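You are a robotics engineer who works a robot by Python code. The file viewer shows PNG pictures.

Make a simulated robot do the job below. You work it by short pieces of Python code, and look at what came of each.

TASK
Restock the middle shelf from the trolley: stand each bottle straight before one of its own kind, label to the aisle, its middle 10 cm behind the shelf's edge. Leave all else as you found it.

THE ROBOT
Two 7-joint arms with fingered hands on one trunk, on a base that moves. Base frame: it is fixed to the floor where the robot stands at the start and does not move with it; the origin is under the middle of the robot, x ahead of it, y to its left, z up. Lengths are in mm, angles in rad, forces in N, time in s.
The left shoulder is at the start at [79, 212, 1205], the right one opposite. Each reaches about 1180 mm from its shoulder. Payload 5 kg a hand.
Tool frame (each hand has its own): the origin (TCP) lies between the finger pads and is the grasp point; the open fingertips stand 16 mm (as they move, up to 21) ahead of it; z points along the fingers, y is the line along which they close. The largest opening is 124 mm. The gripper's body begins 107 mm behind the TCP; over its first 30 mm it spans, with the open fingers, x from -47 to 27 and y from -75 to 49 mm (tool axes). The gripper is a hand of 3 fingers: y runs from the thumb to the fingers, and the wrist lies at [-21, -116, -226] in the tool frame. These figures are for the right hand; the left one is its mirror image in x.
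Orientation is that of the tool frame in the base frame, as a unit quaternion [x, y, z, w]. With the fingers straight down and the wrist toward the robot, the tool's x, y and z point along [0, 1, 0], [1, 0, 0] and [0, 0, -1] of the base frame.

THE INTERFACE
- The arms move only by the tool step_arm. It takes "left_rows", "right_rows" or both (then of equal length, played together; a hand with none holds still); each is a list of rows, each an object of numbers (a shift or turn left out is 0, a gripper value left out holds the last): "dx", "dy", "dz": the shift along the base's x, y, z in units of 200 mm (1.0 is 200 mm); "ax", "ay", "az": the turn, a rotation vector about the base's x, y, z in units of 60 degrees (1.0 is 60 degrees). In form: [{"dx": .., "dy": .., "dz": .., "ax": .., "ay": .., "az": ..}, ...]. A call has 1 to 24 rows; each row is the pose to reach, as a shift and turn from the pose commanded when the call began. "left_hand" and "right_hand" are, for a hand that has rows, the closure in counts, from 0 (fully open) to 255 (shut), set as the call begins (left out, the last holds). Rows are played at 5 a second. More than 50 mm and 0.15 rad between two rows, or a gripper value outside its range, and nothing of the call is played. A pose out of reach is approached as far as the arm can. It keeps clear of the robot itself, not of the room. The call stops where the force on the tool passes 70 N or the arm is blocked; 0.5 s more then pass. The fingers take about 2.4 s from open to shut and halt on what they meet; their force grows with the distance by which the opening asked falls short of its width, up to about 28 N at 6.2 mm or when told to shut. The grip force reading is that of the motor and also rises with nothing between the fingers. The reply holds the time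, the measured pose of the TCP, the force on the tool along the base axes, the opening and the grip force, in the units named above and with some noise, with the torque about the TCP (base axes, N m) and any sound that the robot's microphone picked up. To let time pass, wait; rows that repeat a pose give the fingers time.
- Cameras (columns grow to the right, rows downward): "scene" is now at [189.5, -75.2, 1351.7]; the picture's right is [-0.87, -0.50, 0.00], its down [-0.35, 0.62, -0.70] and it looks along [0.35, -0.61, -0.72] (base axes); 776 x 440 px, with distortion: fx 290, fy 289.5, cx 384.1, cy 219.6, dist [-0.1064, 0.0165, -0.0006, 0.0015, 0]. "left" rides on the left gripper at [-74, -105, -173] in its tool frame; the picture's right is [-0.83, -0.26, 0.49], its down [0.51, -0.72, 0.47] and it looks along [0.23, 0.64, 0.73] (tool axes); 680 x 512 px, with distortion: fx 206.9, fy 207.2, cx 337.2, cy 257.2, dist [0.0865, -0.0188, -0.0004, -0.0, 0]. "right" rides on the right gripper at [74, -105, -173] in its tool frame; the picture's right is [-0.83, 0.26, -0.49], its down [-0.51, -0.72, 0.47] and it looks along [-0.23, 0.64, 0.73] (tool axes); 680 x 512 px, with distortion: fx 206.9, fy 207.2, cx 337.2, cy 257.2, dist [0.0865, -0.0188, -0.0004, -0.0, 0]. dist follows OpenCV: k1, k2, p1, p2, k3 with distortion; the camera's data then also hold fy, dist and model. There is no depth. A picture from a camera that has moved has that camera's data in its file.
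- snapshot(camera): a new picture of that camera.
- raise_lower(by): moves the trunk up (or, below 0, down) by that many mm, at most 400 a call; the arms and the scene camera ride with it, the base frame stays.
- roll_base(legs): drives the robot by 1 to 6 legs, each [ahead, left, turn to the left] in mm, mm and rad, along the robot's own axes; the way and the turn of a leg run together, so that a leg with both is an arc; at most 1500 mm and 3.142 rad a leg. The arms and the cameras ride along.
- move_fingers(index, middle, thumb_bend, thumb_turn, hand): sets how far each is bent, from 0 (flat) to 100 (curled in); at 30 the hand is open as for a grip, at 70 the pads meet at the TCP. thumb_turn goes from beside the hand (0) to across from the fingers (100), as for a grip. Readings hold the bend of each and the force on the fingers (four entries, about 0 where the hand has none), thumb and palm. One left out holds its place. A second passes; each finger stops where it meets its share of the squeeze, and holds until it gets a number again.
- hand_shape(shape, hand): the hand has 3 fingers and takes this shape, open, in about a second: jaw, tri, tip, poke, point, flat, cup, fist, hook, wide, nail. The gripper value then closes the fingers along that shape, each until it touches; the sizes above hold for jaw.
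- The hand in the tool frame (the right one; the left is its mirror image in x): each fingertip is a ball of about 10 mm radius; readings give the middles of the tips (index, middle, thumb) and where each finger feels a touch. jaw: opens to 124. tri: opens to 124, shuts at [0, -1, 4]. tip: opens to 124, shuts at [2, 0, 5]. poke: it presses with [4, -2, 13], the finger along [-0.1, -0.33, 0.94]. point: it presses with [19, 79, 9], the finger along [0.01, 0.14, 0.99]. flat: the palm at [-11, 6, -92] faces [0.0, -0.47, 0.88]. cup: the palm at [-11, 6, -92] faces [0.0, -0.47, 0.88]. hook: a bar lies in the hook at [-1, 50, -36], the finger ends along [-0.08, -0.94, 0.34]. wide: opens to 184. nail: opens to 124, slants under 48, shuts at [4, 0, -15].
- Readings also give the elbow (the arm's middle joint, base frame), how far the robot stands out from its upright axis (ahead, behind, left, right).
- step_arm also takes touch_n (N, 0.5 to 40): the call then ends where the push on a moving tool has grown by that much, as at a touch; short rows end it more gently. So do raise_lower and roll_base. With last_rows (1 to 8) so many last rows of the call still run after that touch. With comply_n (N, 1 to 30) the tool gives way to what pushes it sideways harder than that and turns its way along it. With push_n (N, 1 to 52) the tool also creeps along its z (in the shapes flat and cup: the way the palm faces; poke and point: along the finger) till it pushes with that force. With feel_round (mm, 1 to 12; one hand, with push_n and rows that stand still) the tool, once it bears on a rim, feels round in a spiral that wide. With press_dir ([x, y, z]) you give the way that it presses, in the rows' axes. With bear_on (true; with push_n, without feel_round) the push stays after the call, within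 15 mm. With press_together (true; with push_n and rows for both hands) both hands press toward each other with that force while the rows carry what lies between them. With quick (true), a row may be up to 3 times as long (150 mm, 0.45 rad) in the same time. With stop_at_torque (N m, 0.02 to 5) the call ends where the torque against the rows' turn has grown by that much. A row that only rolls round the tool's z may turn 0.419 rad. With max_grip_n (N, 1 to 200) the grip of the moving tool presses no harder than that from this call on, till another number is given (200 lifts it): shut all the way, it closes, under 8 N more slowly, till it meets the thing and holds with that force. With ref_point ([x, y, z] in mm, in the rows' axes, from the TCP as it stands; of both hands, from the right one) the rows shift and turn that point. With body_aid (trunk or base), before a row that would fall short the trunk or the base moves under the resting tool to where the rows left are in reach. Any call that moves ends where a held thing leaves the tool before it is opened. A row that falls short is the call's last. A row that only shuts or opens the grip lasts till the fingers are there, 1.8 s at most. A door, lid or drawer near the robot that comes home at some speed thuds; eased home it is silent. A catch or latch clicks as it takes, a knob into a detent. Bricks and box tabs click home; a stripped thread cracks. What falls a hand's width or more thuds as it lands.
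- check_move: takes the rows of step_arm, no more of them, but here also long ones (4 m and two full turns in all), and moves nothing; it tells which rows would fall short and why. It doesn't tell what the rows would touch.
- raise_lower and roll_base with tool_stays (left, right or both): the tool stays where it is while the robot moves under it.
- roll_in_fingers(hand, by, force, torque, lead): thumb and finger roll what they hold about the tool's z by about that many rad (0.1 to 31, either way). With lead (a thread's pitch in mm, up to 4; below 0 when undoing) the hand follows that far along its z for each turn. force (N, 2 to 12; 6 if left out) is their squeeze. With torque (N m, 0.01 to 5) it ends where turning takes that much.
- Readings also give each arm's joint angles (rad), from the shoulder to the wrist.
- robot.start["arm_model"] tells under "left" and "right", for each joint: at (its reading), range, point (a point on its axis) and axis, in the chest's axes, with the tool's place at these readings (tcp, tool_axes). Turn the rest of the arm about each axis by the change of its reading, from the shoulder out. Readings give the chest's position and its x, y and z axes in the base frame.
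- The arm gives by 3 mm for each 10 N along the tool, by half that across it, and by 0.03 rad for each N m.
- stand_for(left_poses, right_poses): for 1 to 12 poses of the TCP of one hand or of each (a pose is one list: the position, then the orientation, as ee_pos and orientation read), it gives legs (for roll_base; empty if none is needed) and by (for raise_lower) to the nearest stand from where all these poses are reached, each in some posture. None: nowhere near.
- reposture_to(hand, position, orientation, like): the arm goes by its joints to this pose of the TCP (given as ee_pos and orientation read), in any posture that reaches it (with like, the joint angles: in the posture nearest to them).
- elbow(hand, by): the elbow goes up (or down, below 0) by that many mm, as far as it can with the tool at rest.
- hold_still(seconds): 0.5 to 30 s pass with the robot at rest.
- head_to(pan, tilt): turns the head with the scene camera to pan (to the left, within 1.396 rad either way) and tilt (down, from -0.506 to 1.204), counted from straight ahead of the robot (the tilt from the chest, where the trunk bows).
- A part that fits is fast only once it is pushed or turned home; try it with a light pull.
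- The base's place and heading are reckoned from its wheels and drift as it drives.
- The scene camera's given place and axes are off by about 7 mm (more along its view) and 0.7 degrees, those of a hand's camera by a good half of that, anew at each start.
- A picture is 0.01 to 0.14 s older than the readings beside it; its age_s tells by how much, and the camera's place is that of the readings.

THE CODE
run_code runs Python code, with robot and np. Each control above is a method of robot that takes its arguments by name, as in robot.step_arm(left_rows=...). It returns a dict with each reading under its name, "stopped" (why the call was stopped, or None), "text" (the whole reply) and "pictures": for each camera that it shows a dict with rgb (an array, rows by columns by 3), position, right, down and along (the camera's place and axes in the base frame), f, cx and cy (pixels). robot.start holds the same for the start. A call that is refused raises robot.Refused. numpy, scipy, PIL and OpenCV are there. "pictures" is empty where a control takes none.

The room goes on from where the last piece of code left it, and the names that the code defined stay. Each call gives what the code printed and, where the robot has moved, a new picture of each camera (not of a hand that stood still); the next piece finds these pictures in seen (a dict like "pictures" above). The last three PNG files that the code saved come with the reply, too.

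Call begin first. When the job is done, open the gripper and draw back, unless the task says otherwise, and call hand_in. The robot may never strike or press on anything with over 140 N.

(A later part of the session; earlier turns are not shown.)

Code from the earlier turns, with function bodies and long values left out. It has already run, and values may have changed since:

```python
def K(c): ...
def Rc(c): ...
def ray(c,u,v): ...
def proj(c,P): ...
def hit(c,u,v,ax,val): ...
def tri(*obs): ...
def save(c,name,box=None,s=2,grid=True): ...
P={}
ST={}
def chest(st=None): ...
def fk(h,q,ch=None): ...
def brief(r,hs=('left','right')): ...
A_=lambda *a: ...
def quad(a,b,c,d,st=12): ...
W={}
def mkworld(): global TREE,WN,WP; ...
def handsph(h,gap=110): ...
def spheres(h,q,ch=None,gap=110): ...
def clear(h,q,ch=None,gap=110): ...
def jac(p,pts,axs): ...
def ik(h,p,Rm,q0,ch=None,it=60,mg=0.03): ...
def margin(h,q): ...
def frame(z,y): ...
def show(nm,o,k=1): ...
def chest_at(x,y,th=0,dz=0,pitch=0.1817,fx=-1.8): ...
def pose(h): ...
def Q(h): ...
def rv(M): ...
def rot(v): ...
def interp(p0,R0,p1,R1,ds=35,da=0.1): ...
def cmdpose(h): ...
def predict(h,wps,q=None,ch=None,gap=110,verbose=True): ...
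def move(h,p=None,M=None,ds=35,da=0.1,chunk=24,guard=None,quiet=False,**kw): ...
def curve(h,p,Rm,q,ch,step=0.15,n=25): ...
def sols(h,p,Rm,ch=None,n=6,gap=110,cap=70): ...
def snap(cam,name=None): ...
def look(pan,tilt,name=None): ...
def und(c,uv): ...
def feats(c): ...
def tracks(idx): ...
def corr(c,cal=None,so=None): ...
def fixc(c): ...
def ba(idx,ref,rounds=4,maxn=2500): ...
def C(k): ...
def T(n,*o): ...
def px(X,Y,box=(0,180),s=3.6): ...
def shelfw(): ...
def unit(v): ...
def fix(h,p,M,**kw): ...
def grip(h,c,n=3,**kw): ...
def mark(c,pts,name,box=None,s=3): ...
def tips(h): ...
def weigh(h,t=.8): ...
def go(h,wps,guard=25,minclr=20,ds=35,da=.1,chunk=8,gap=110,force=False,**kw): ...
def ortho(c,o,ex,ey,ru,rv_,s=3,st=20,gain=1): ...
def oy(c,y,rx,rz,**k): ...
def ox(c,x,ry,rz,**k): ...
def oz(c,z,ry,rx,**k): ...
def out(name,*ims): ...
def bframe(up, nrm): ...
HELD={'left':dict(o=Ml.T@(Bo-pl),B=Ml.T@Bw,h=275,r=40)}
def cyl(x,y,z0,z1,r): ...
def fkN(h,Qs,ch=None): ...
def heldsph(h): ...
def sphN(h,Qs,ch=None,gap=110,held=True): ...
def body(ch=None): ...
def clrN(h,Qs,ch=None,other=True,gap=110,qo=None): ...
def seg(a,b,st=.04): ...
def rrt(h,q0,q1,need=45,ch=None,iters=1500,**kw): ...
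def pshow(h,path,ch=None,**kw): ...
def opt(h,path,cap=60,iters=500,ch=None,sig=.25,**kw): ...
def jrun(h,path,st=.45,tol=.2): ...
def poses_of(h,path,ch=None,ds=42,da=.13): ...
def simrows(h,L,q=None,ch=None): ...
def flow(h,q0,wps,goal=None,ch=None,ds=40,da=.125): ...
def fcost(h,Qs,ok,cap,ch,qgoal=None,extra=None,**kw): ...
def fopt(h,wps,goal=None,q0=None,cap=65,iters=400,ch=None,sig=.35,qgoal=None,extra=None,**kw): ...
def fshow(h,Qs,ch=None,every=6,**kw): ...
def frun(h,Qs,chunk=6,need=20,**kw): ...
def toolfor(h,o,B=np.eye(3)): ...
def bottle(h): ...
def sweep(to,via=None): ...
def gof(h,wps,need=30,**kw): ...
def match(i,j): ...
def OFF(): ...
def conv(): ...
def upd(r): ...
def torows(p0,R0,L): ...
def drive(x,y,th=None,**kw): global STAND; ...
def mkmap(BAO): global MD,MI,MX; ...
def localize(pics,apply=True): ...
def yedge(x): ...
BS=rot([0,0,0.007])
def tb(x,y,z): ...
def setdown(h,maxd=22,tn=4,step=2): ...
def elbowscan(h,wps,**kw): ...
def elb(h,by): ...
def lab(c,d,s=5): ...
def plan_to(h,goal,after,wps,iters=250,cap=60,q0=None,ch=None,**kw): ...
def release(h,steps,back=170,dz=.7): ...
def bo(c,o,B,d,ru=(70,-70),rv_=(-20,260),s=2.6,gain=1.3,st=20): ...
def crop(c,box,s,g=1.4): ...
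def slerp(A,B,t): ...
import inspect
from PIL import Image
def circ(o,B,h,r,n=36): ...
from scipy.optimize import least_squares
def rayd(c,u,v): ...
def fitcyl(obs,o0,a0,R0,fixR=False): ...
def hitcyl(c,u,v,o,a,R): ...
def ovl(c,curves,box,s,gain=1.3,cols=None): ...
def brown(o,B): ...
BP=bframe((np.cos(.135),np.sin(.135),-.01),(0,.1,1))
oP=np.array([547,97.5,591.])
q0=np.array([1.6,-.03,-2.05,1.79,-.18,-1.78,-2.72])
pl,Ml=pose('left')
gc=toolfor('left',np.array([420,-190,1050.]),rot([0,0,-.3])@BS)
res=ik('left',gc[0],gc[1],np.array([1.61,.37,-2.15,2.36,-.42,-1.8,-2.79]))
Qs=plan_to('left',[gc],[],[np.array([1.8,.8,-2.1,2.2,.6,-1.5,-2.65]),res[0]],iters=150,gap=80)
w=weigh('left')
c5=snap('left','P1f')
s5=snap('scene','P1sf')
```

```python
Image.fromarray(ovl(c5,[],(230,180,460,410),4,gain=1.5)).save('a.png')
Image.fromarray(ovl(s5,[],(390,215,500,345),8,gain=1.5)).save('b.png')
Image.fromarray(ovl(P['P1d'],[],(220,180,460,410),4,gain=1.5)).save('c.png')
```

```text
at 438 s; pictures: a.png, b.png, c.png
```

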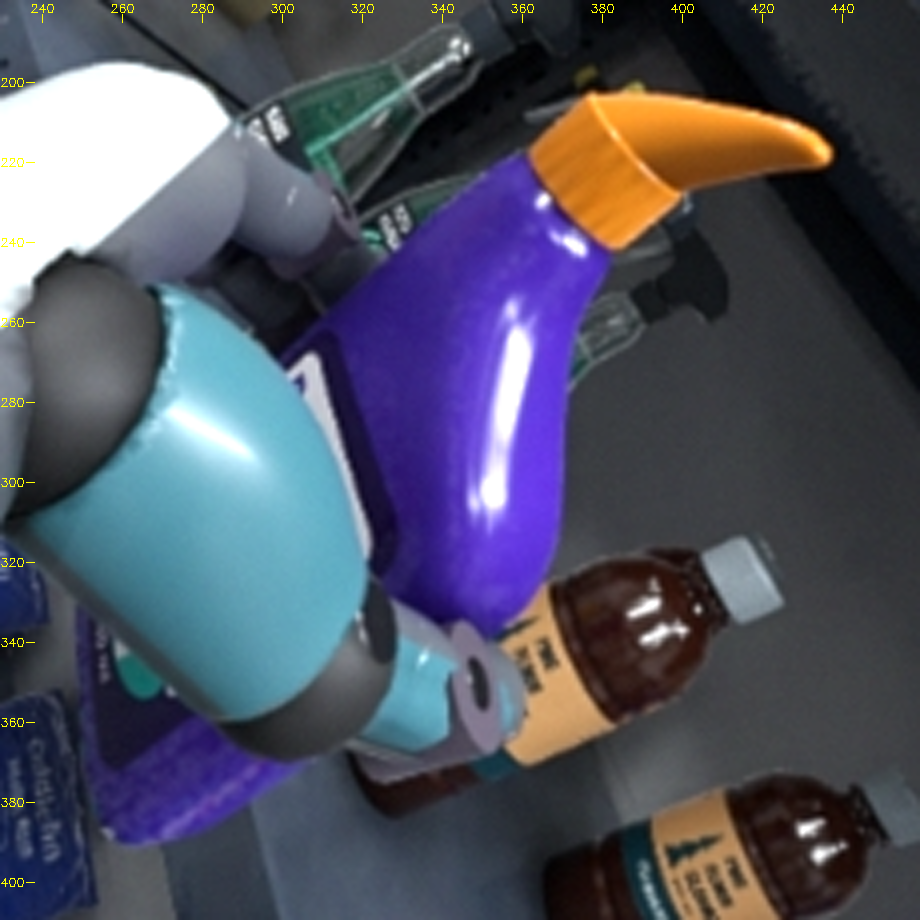

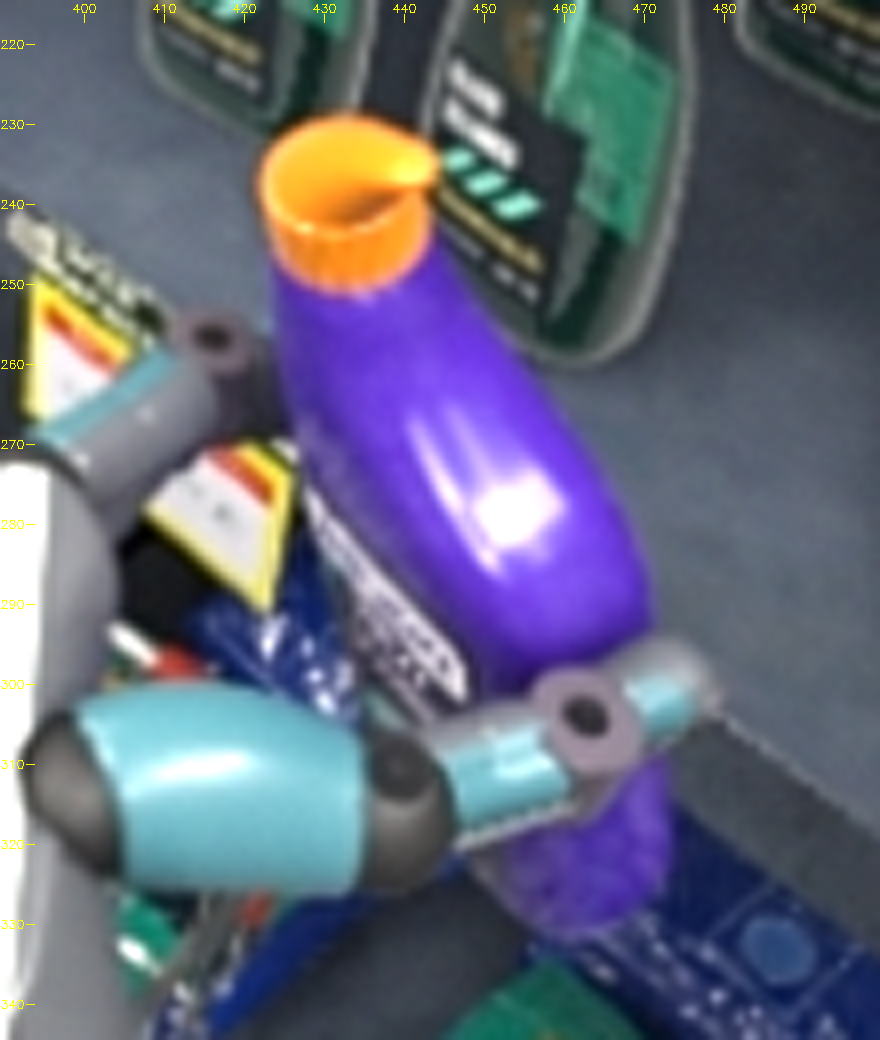

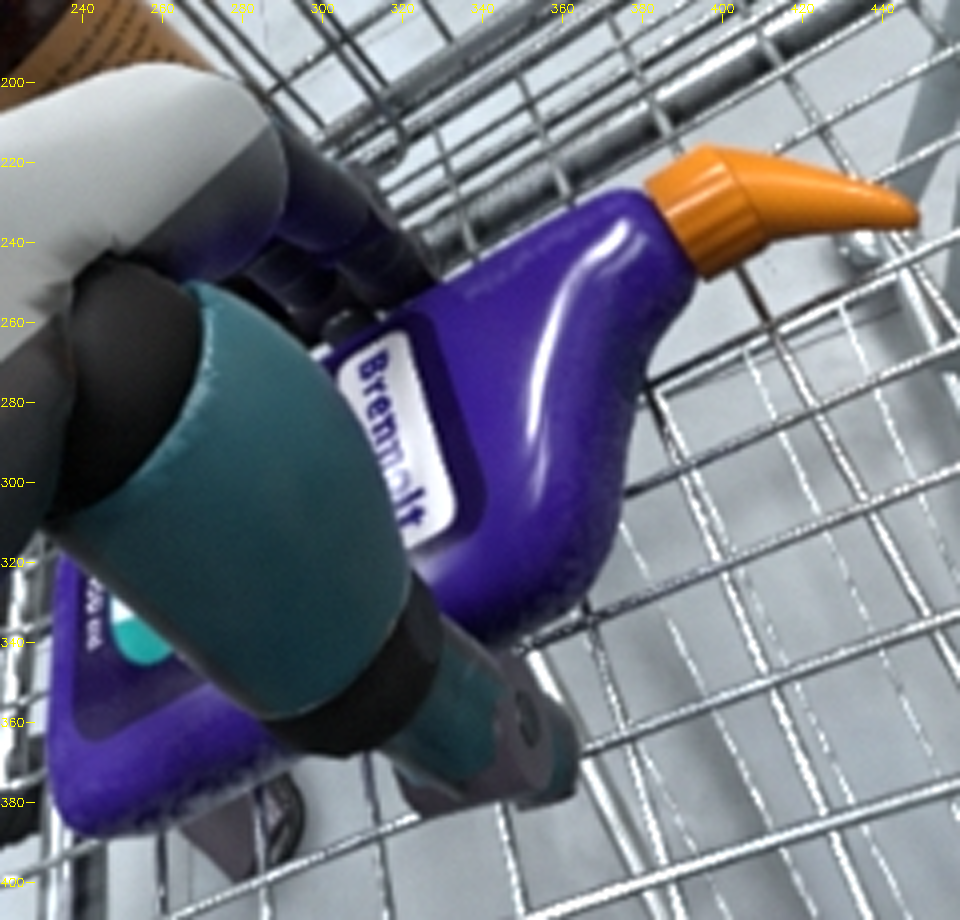

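```python
def onplane(c,u,v,o,B,d):
    p,dd=rayd(c,u,v); t=(d-(p-o)@B[:,1])/(dd@B[:,1]); return B.T@(p+t*dd-o)
cd=P['P1d']
FP=dict(tip=onplane(cd,447,233.5,oP,BP,0),ct=onplane(cd,404,227.5,oP,BP,0),cb=onplane(cd,388.5,237,oP,BP,0),
 ltl=onplane(cd,326,256,oP,BP,17),ltr=onplane(cd,340,313,oP,BP,17),btl=onplane(cd,319,262,oP,BP,18),btr=onplane(cd,333,311,oP,BP,18),
 lbr=onplane(cd,240,363,oP,BP,18),logo=onplane(cd,256,345,oP,BP,19))
for k,v in FP.items(): print(k,v.round(1))
def pnp(obs,FP,o0,B0,prior=None):
    def f(x):
        o=o0+x[:3];B=rot(x[3:]/100)@B0
        r=np.concatenate([proj(C(c),np.array([o+B@FP[k]]))[0]-[u,v] for c,k,u,v in obs])
        return r if prior is None else np.r_[r,prior(o,B)]
    s=least_squares(f,np.zeros(6),loss='soft_l1');return o0+s.x[:3],rot(s.x[3:]/100)@B0,s.fun
obsP=[(c5,'tip',435.5,218),(c5,'ct',389,215),(c5,'cb',373,229.5),(c5,'ltl',311,261),(c5,'ltr',328,321),(c5,'btl',307,267.5),(c5,'btr',322,317),(c5,'lbr',256,371),(c5,'logo',266,354),
(s5,'tip',442.5,235),(s5,'ct',432,236),(s5,'btl',428.5,276.5),(s5,'btr',447,298)]
o_,B_=bottle('left')
o1,B1_,res=pnp(obsP,FP,o_,B_);print(res.round(1))
pl,Ml=pose('left');print(o1,B1_);print(Ml.T@(o1-pl),Ml.T@B1_, np.degrees(rv(B_.T@B1_)) if True else 0)
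print('tips in bottle frame',[ (B1_.T@(t-o1)).round(1) for t in tips('left')])
```

```text
tip [ -0.1   0.  234.2]
ct [ 29.6   0.  209.2]
cb [ 29.2   0.  192. ]
ltl [ 36.4  17.  127.4]
ltr [-28.8  17.  124.2]
btl [ 33.4  18.  118.2]
btr [-24.5  18.  118.8]
lbr [-25.3  18.   10.8]
logo [-17.4  19.   31.7]
[-1.5 -0.1 -0.5  0.4  0.6 -0.7  2.2 -1.2  0.6  1.5  0.5 -0.3  0.3  3.6 -0.7 -0.4 -1.2  0.3 -1.1  1.  -0.4 -0.3 -0.2 -3.   1.3 -1.6]
[ 408.035 -212.649 1048.305] [[ 0.976  0.207  0.066]
 [-0.217  0.941  0.258]
 [-0.009 -0.267  0.964]]
[110.793   1.097  20.552] [[ 0.002  0.267 -0.964]
 [ 0.997 -0.077 -0.02 ]
 [-0.08  -0.961 -0.266]] [-15.506  -0.327   4.193]
tips in bottle frame [array([ 46. , -20.6, 117.8]), array([ 50. , -14.7,  94.6]), array([-50.3,  -9.8, 112.4])]
at 438 s; pictures: none, as the robot has not moved
```

```python
HELD['left']=dict(o=Ml.T@(o1-pl),B=Ml.T@B1_,h=234,r=42)
w=weigh('left',1.5);print(w['left_touch'],w['left_fingertips'])
for st_ in [(-270,230,-.8),(-200,240,-.8)]:
    chP=chest_at(*st_)
    for y in (-200,-300,-405):
        g=tb(33.5,y,1030)
        res=ik('left',g[0],g[1],q0,chP)
        print(st_,y,res[0].round(2),res[1],clear('left',res[0],chP,gap=80))
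print(sweep((-250,235,-.8)))
```

```text
left F [0.7, -0.7, -5.3] T [0.01, 0.0, -0.02] gap 75.7 ff [14.8, 8.5, 0.1, 0.0, 25.7, 0.1] [413.8, -192.9, 1159.1]
[[-6.9, 41.9, -1.6], [17.1, 41.8, 2.8], [1.0, -43.1, 3.0]] [[-6.4, 45.7, 4.0], [15.8, 50.2, 5.5], [-0.2, -50.5, 4.0]]
(-270, 230, -0.8) -200 [ 1.78  0.4  -2.13  2.43 -0.08 -1.8  -2.84] True (np.float64(133.71193228568404), 'hand-mid')
(-270, 230, -0.8) -300 [ 1.77  0.3  -2.04  2.2   0.01 -1.67 -2.87] True (np.float64(88.28442841342545), 'hand-P2')
(-270, 230, -0.8) -405 [ 1.76  0.18 -1.99  1.94  0.08 -1.52 -2.9 ] True (np.float64(27.480390664987773), 'cam-up')
(-200, 240, -0.8) -200 [ 1.7   0.23 -2.07  2.41 -0.03 -1.96 -2.86] True (np.float64(133.57325395397848), 'hand-mid')
(-200, 240, -0.8) -300 [ 1.72  0.16 -1.99  2.18  0.04 -1.8  -2.89] True (np.float64(88.27170165574564), 'hand-P2')
(-200, 240, -0.8) -405 [ 1.72  0.06 -1.95  1.92  0.1  -1.63 -2.92] True (np.float64(27.479866672611827), 'cam-up')
sweep clr left,right,body [83. 70. 80.]
69.65926640889847
at 440 s; pictures: scene
```

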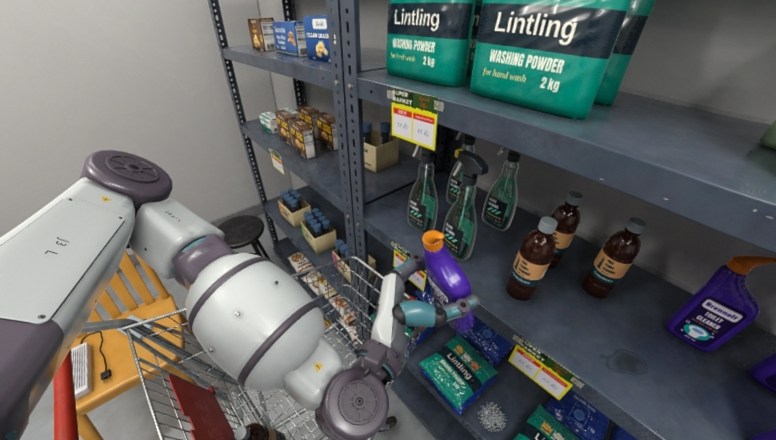

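```python
_=robot.hold_still(seconds=1.5)
c6=snap('left','P1g')
def nozz(c):
    im=c['rgb'].astype(int); m=(im[...,0]>120)&(im[...,0]>im[...,2]*2.2)&(im[...,1]>55)&(im[...,1]<im[...,0]*.75)
    m[:190]=0;m[255:]=0;m[:,:345]=0;m[:,470:]=0
    ys,xs=np.nonzero(m);return len(xs),xs.mean().round(2),ys.mean().round(2)
print(nozz(c5),nozz(c6),nozz(P['P1e']))
w=weigh('left',.5);print(w['left_touch'],w['left_fingertips'])
```

```text
(1215, np.float64(389.35), np.float64(218.26)) (1220, np.float64(389.18), np.float64(219.76)) (848, np.float64(404.85), np.float64(224.04))
left F [-0.7, -0.3, -4.8] T [-0.03, -0.01, -0.03] gap 75.7 ff [14.9, 8.6, 0.0, 0.1, 26.0, 0.0] [413.8, -192.9, 1159.1]
[[-6.7, 42.1, -2.0], [16.4, 43.6, 2.0], [1.4, -42.8, 2.6]] [[-6.4, 45.7, 4.0], [15.8, 50.2, 5.5], [1.4, -50.0, 4.0]]
at 442 s; pictures: scene
```

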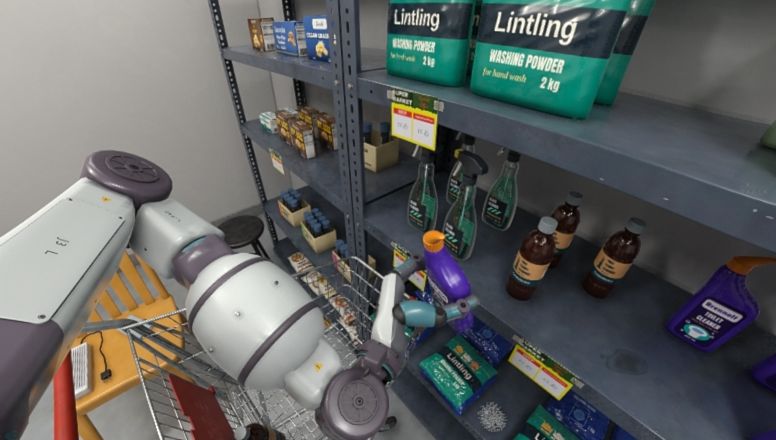

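```python
drive(-250,235)
look(0.1,0.65); la=snap('scene','L1a')
c6=snap('left','P1h'); print(nozz(c6), ST['left_finger_gap'],ST['left_fingertips'],ST['left_touch'])
look(-0.3,0.6); lb=snap('scene','L1b')
localize([la,lb])
print(pose('left')[0],ST['robot x, y, heading'])
```

```text
t 444.6 stopped None base [-248.6, 232.2, -0.7923] chest [-247.7, 230.9, 1368.5] trunk [-548.0, 15.0]
(1269, np.float64(389.57), np.float64(217.61)) 75.4 [[-7.8, 46.4, 4.9], [15.8, 50.2, 5.5], [0.3, -49.5, 4.3]] [[-7.1, 42.9, -2.8], [16.1, 44.2, 1.4], [-0.3, -42.2, 3.3]]
loc [10.5  0.9 30.4] was [ 7.8  1.6 27.7] inl 242 of 594 med 0.40
[  39.4 -178.4 1158.8] [-244.9, 228.9, -0.7896]
at 447 s; pictures: scene, right, left
```

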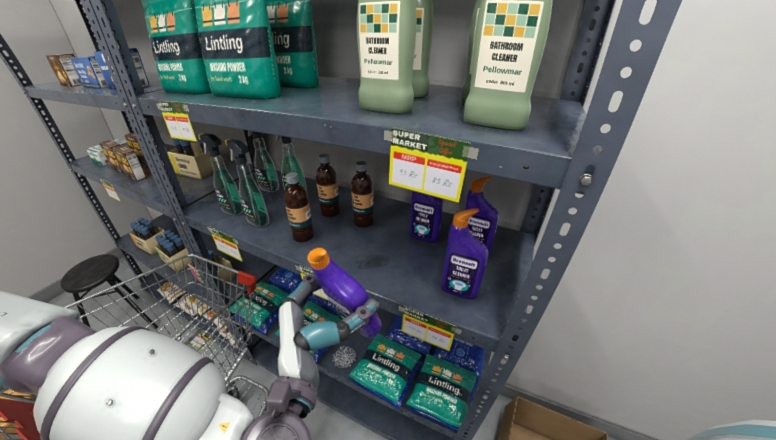

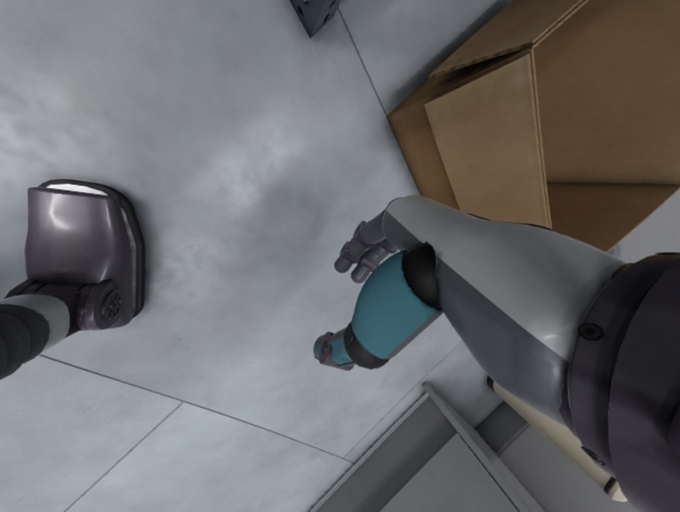

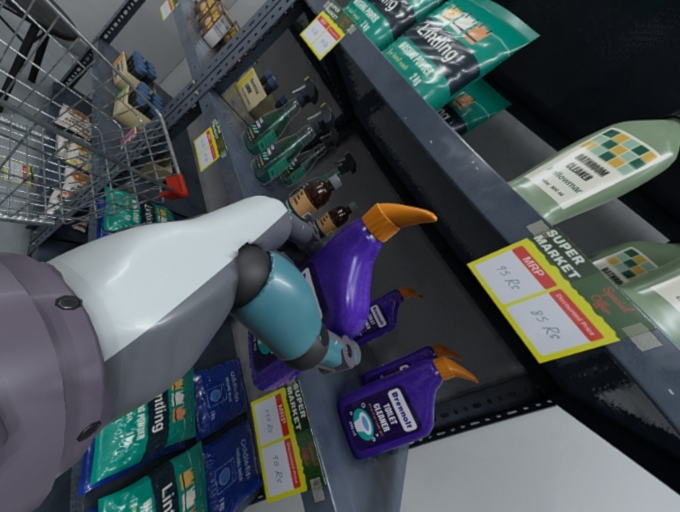

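```python
g=tb(33.5,-275,1032)
ok=gof('left',[g],need=12,ds=20,gap=76)
fix('left',*g)
c7=snap('left','P1i');s7=snap('scene','P1si')
def purple(o,B):
    w=lambda pts:[o+B@np.array(p_,float) for p_ in pts]
    return [w([FP['ltl'],FP['ltr'],FP['lbr'],[36,18,11],FP['ltl']]),w([FP['btl'],FP['btr']]),w([FP['cb'],FP['ct'],FP['tip']]),w([(44*np.sign(np.cos(t))*abs(np.cos(t))**.6,21*np.sign(np.sin(t))*abs(np.sin(t))**.6,1) for t in np.linspace(0,6.3,40)])]
o_,B_=bottle('left')
Image.fromarray(ovl(c7,purple(o_,B_),(230,180,460,410),4,gain=1.5)).save('a.png')
uv=proj(C(s7),np.array([o_+[0,0,120]]))[0].astype(int)
Image.fromarray(ovl(s7,purple(o_,B_),(uv[0]-55,uv[1]-70,uv[0]+55,uv[1]+60),8,gain=1.5)).save('b.png')
```

```text
plan ok True clr 24 margin 0.06 q [ 1.71  0.3  -2.    2.27 -0.03 -1.75 -2.93] elb [ 321.  109. 1330.]
t 448.6 stopped None base [-244.9, 228.9, -0.7896] chest [-247.3, 230.7, 1368.8] trunk [-548.0, 15.0]
left [32.9, -285.3, 1145.9] [0.5777, 0.5438, -0.4518, 0.4079] F [-0.1, 0.4, -5.3] T [-0.04, -0.01, -0.02] gap 74.7 gf 28.3 ff [14.1, 9.0, 0.0, 0.1, 25.0, 0.0] 
   q [1.806, 0.25, -2.082, 2.265, 0.031, -1.752, -2.813] elb [310.7, 89.9, 1369.8]
   clr 99 hand-P2
at 450 s; pictures: scene, left, a.png, b.png
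```

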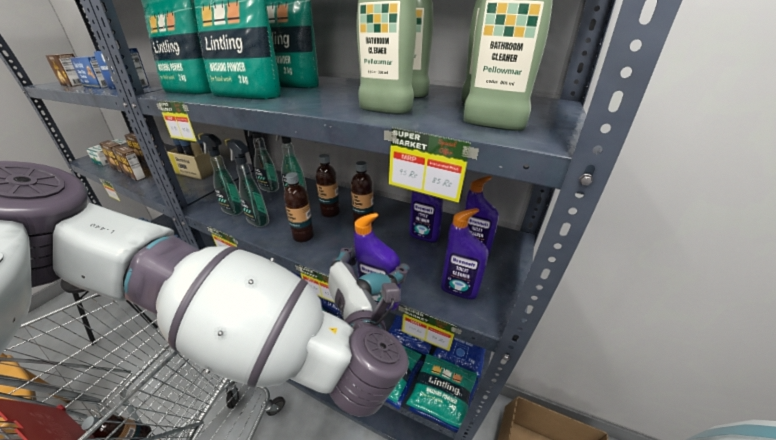

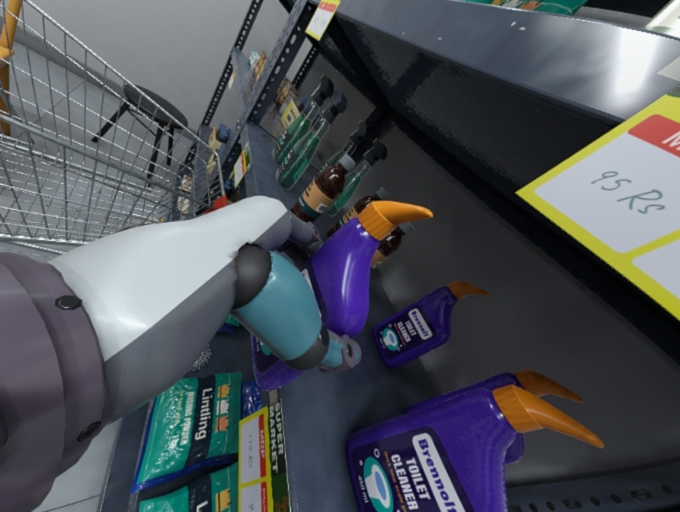

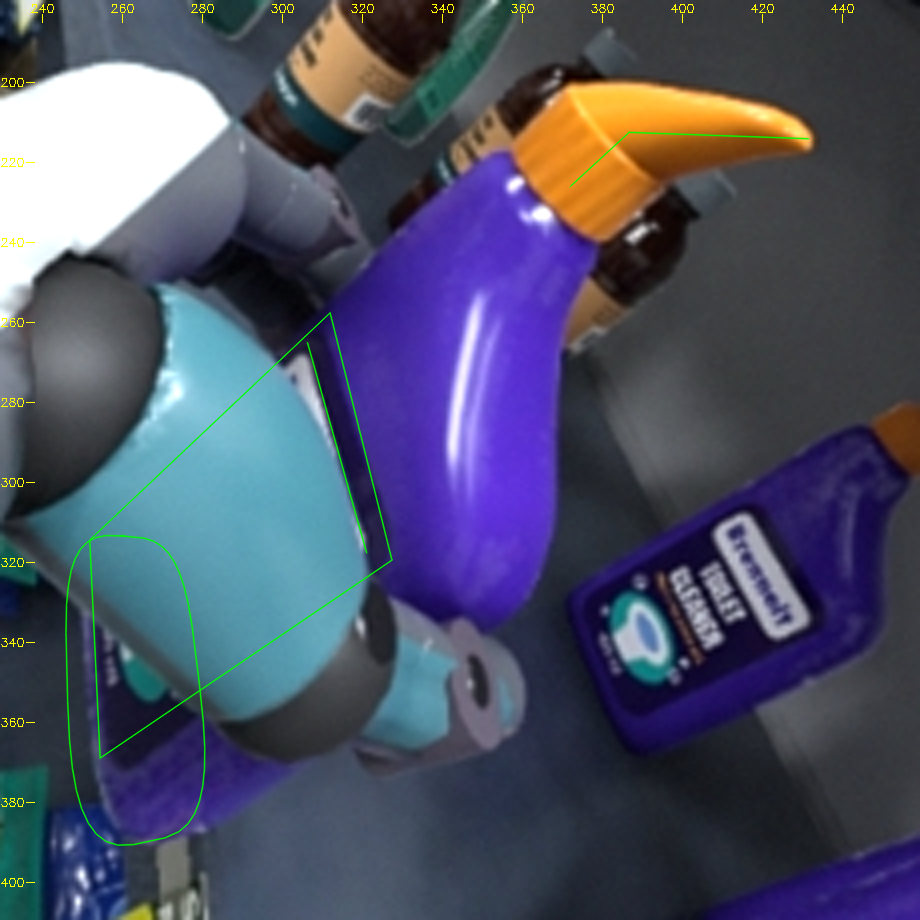

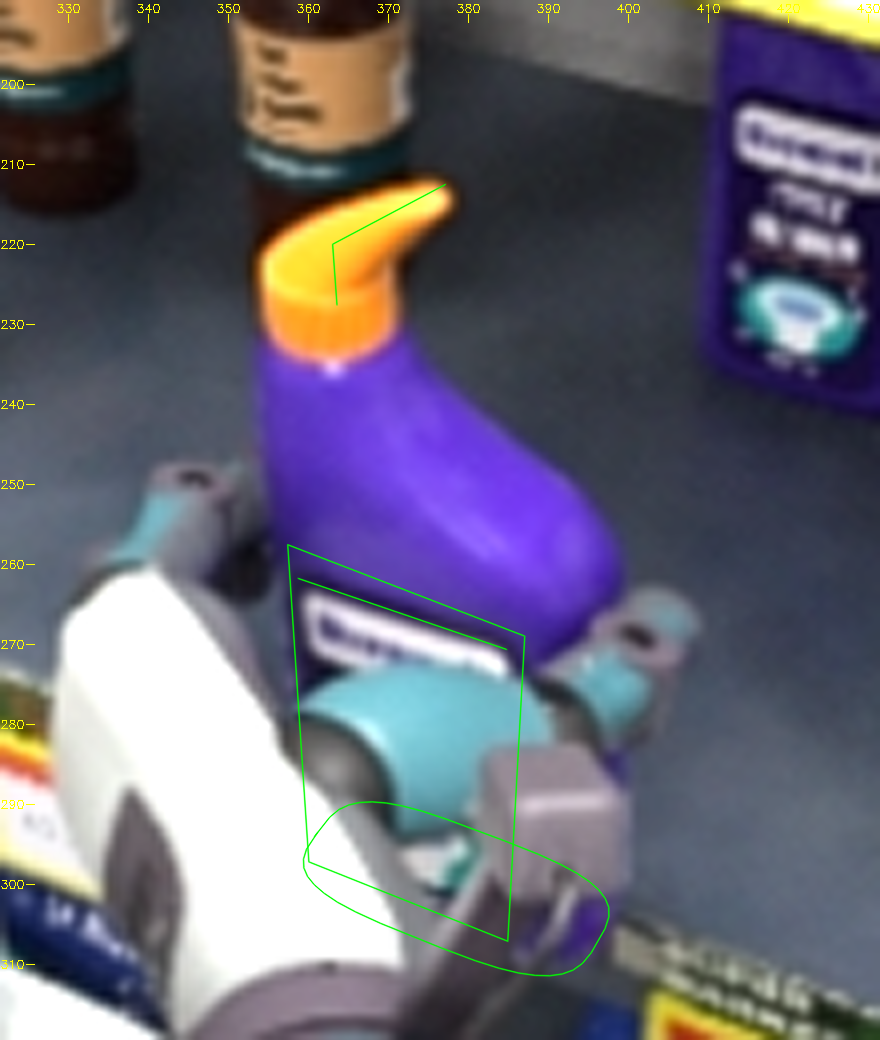

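```python
obsP=[(c7,'tip',431,214.5),(c7,'ct',384,213),(c7,'cb',369,227.5),(c7,'ltl',308,261),(c7,'ltr',326,322),(c7,'btl',304,268),(c7,'lbr',259,371),(c7,'logo',268,354.5),
(s7,'tip',376.5,214),(s7,'ct',362.5,222.5),(s7,'btl',360,264),(s7,'btr',385,273)]
o1,B1_,res=pnp(obsP,FP,o_,B_);print(res.round(1))
pl,Ml=pose('left');print(o1,np.degrees(rv(B_.T@B1_)))
print('tips in bottle frame',[ (B1_.T@(t-o1)).round(1) for t in tips('left')])
HELD['left']=dict(o=Ml.T@(o1-pl),B=Ml.T@B1_,h=234,r=42)
g2=tb(33.5,yedge(33.5)-100,1024)
ok=gof('left',[tb(33.5,-320,1028),g2],need=8,ds=20,gap=76)
fix('left',*g2)
c8=snap('left','P1j');s8=snap('scene','P1sj')
o_,B_=bottle('left')
Image.fromarray(ovl(c8,purple(o_,B_),(230,180,460,410),4,gain=1.5)).save('a.png')
uv=proj(C(s8),np.array([o_+[0,0,120]]))[0].astype(int)
Image.fromarray(ovl(s8,purple(o_,B_),(uv[0]-55,uv[1]-70,uv[0]+55,uv[1]+60),8,gain=1.5)).save('b.png')
```

```text
[-1.7  0.1 -0.4 -0.4  0.1 -0.7  1.9 -0.8  0.6  1.9  0.6 -0.2 -0.2 -0.3 -1.   0.4  0.6  1.4  0.3  0.1 -0.5 -0.6  1.1 -1.1]
[  31.741 -279.825 1030.22 ] [-2.981 -0.537  1.834]
tips in bottle frame [array([ 47.6, -22.3, 117.1]), array([ 51.3, -15.8,  94.4]), array([-47.6,  -8.8, 112.8])]
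plan ok True clr 10 margin 0.13 q [ 1.83  0.12 -2.03  1.95  0.17 -1.49 -2.87] elb [ 272.   43. 1385.]
t 452.6 stopped None base [-245.0, 228.8, -0.7896] chest [-248.6, 230.3, 1368.3] trunk [-548.0, 15.0]
left [36.0, -416.7, 1135.8] [0.5965, 0.552, -0.4411, 0.3806] F [-0.4, 0.3, -5.5] T [-0.08, 0.0, 0.01] gap 74.1 gf 27.8 ff [13.1, 10.0, 0.1, 0.0, 25.0, 0.1] 
   q [1.831, 0.122, -2.033, 1.948, 0.175, -1.494, -2.871] elb [271.7, 39.7, 1384.8]
   clr 23 cam-up
at 453 s; pictures: scene, left, a.png, b.png
```

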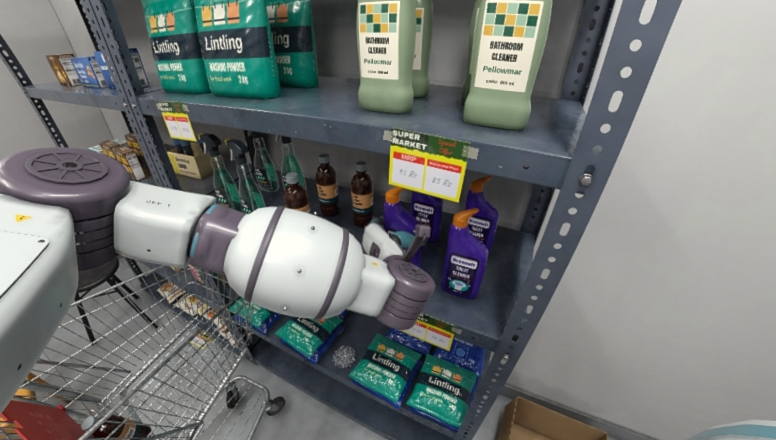

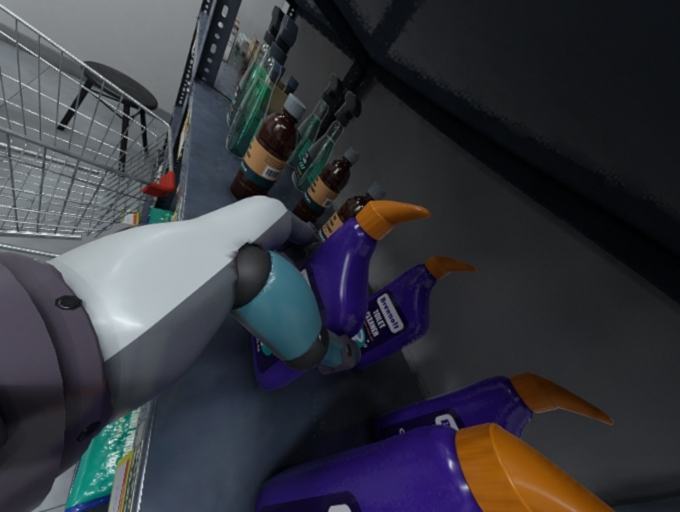

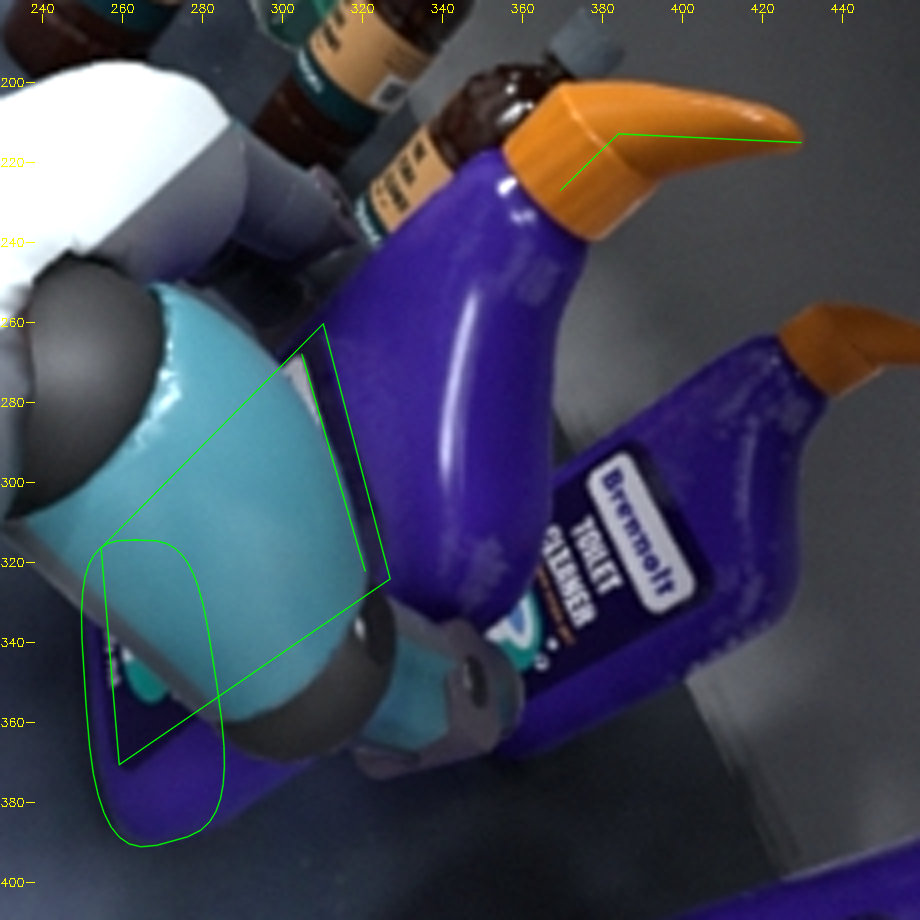

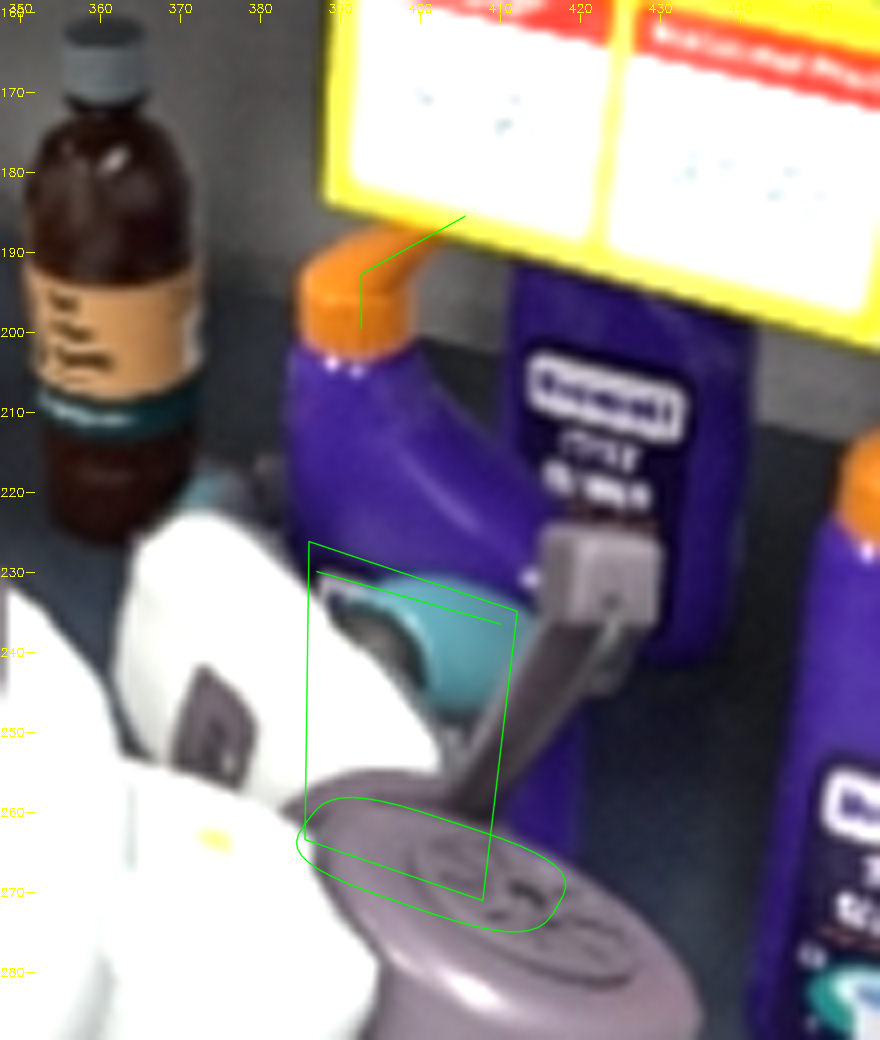

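```python
pl,Ml=pose('left'); o_,B_=bottle('left')
Rr=rot([-np.radians(1.3),0,0]); piv=o_+B_[:,2]*100
HELD['left'].update(o=Ml.T@(piv+Rr@(o_-piv)-pl),B=Ml.T@Rr@B_)
g2=tb(33.5,yedge(33.5)-100,1020)
fix('left',*g2)
r=setdown('left',tn=3.5)
w=weigh('left',.5)
c8=snap('left','P1k');s8=snap('scene','P1sk')
o_,B_=bottle('left');print(o_)
Image.fromarray(ovl(c8,purple(o_,B_),(230,180,460,410),4,gain=1.5)).save('a.png')
```

```text
stopped: stopped in row 8 (left hand): the force on the tool changed by as much as was asked; the commanded pose now lies on the row's line, as far along as the tool got
left F [0.1, -1.0, -3.4] T [-0.08, -0.01, 0.0] gap 74.0 ff [13.1, 9.7, 0.1, 0.0, 25.1, 0.1] [36.2, -415.5, 1122.7]
base [  34.7 -405.4 1010.1] tilt [-0.003 -0.006  0.011]
left F [0.3, 0.0, -2.2] T [-0.07, -0.01, -0.01] gap 74.1 ff [13.5, 10.1, 0.0, 0.1, 26.3, 0.0] [36.1, -415.5, 1122.8]
[  34.366 -405.182 1010.196]
at 457 s; pictures: scene, left, a.png
```

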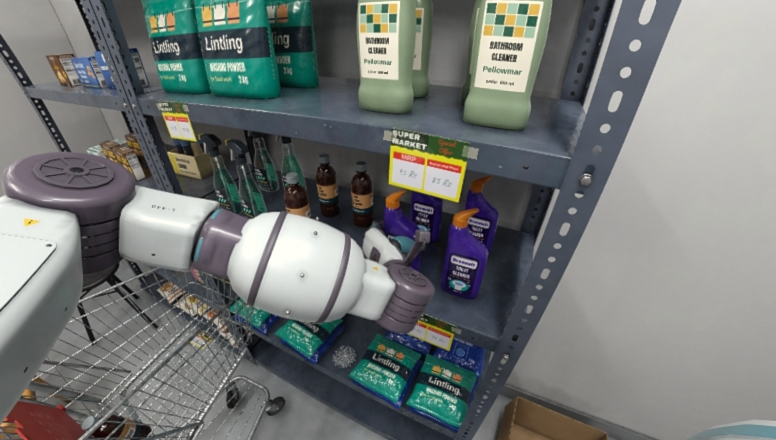

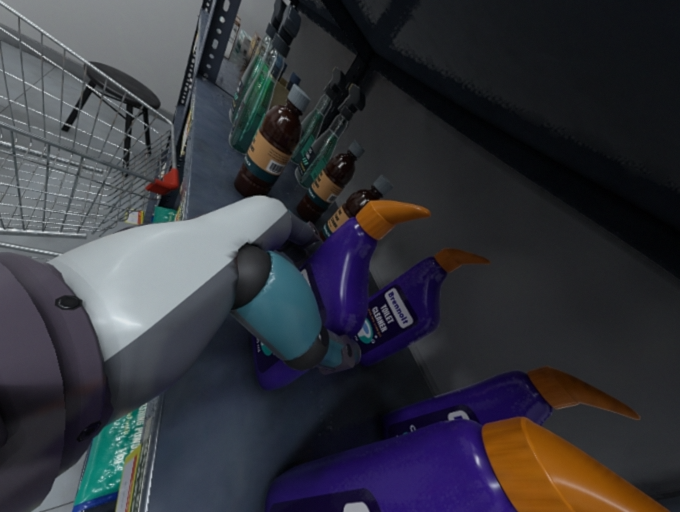

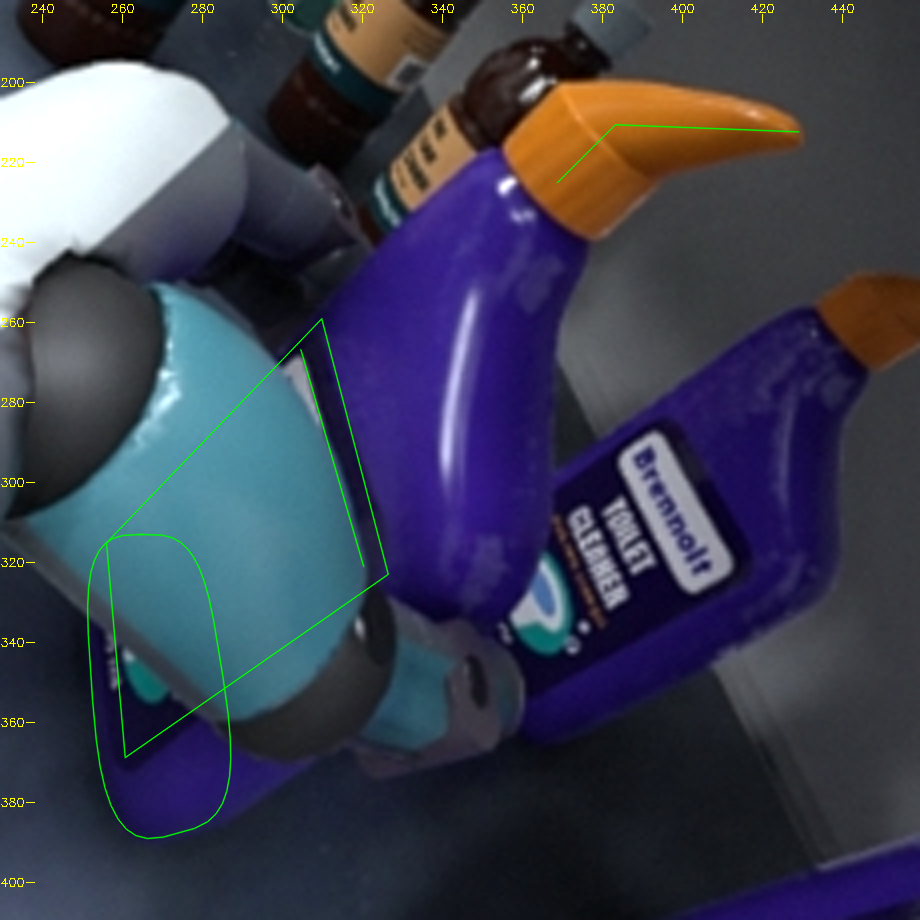

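```python
p,M=pose('left')
move('left',p+np.array([0,0,-.5]),M,ds=1,quiet=True)
import io,contextlib
for cnt in (100,90,75,50,18):
    with contextlib.redirect_stdout(io.StringIO()): grip('left',cnt,n=3)
    print(cnt,ST['left_finger_gap'],ST['left_finger forces'],ST['left_force'])
HELD.pop('left',None)
c8=snap('left','P1l')
Image.fromarray(ovl(c8,purple(o_,B_),(230,180,460,410),4,gain=1.5)).save('a.png')
print([ (B_.T@(t-o_)).round(1) for t in tips('left')])
```

```text
100 75.7 [10.0, 5.1, 0.0, 0.0, 17.8, 0.0] [-1.5, -0.8, 0.0]
90 79.5 [0.4, 0.0, 0.1, 0.0, 1.0, 0.0] [-0.9, -0.5, -0.9]
75 86.1 [0.0, 0.0, 0.0, 0.0, 0.0, 0.0] [-1.4, -0.9, -0.2]
50 97.7 [0.0, 0.0, 0.0, 0.0, 0.0, 0.0] [-0.2, -0.1, -0.4]
18 114.2 [0.1, 0.0, 0.0, 0.0, 0.1, 0.0] [0.2, 0.0, 0.4]
[array([ 67.3, -26.1, 115.9]), array([ 67.7, -17.3,  92.7]), array([-67.7,  -6. , 113.2])]
at 463 s; pictures: scene, left, a.png
```

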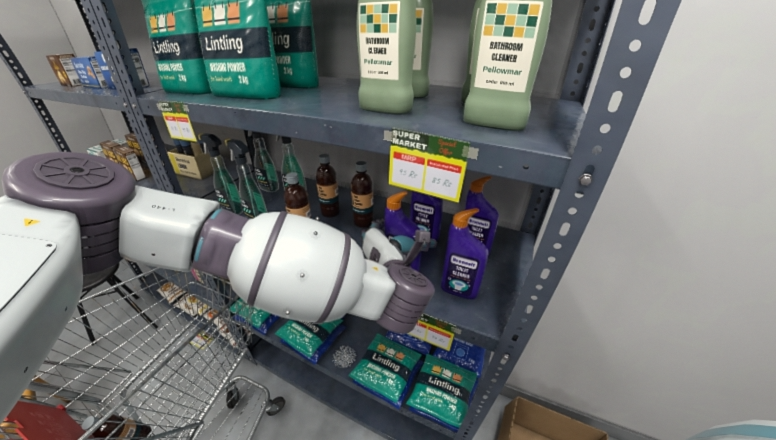

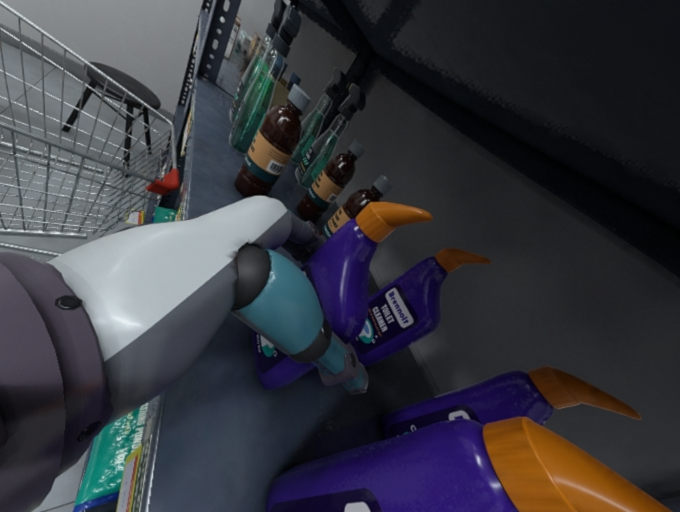

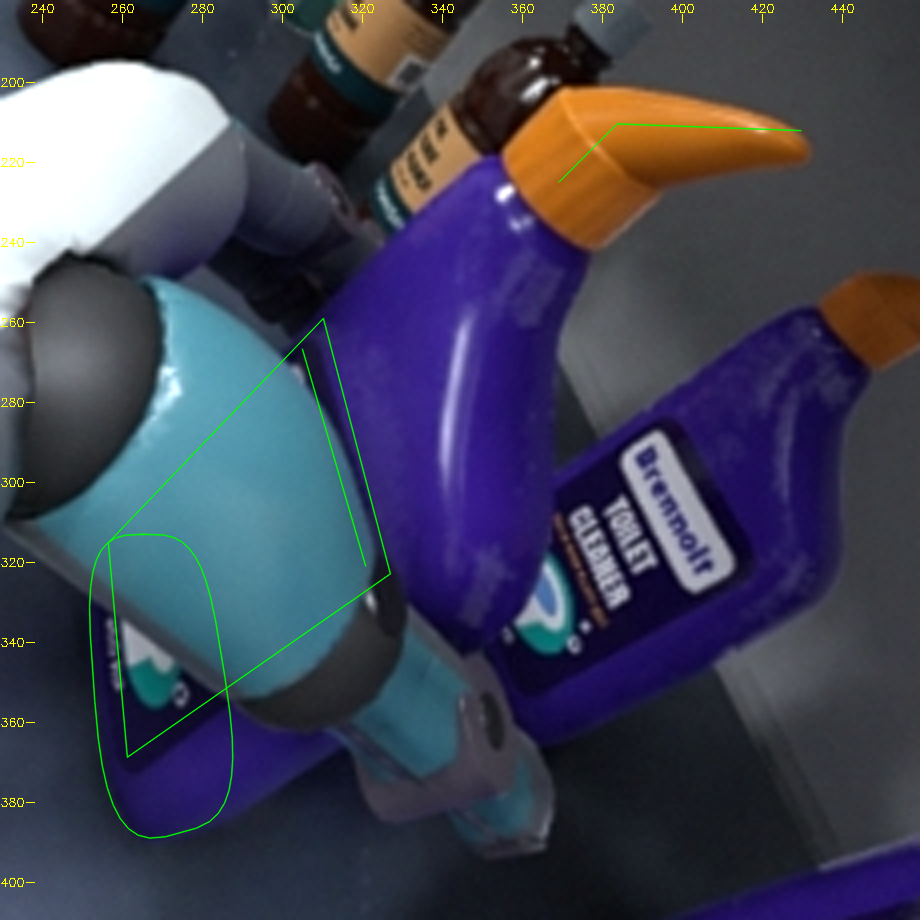

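```python
p,M=pose('left')
ok=gof('left',[(p+np.array([-2,70,0]),M)],need=8,ds=12,gap=114)
ok=gof('left',[(p+np.array([5,190,10]),rot([0,0,-.15])@M)],need=8,ds=25,gap=114)
W['P1']=cyl(33.5,-406,1010,1240,43);mkworld()
c9=snap('left','P1m');s9=snap('scene','P1sm')
Image.fromarray(np.vstack([oy(c9,-387,(120,-200),(990,1260),s=2.4,gain=1.5)])).save('a.png')
```

```text
plan ok True clr 31 margin 0.13 q [ 1.83  0.19 -2.08  2.11  0.14 -1.59 -2.84] elb [ 291.   67. 1383.]
t 464.6 stopped None base [-244.9, 228.9, -0.7896] chest [-249.2, 231.0, 1369.0] trunk [-548.0, 15.0]
left [34.7, -345.8, 1121.3] [0.5968, 0.5563, -0.4395, 0.3758] F [0.6, -0.8, -0.3] T [-0.01, -0.01, -0.04] gap 114.2 gf 0.0 ff [0.1, 0.0, 0.1, 0.0, 0.1, 0.0] 
   q [1.827, 0.188, -2.079, 2.114, 0.134, -1.595, -2.829] elb [289.3, 67.1, 1383.9]
   clr 56 hand-P2
plan ok True clr 55 margin 0.10 q [ 1.9   0.39 -2.22  2.41 -0.05 -1.55 -2.82] elb [ 344.  154. 1410.]
t 466.2 stopped None base [-245.0, 228.8, -0.7896] chest [-248.3, 229.7, 1368.4] trunk [-548.0, 15.0]
left [39.6, -226.7, 1131.2] [0.6384, 0.5098, -0.4649, 0.3411] F [-0.6, -0.8, -0.3] T [0.02, 0.01, 0.0] gap 114.2 gf 0.0 ff [0.1, 0.0, 0.1, 0.1, 0.0, 0.0] 
   q [1.899, 0.391, -2.222, 2.412, -0.054, -1.555, -2.813] elb [344.3, 152.4, 1409.9]
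   clr 107 hand-mid
at 466 s; pictures: scene, left, a.png
```

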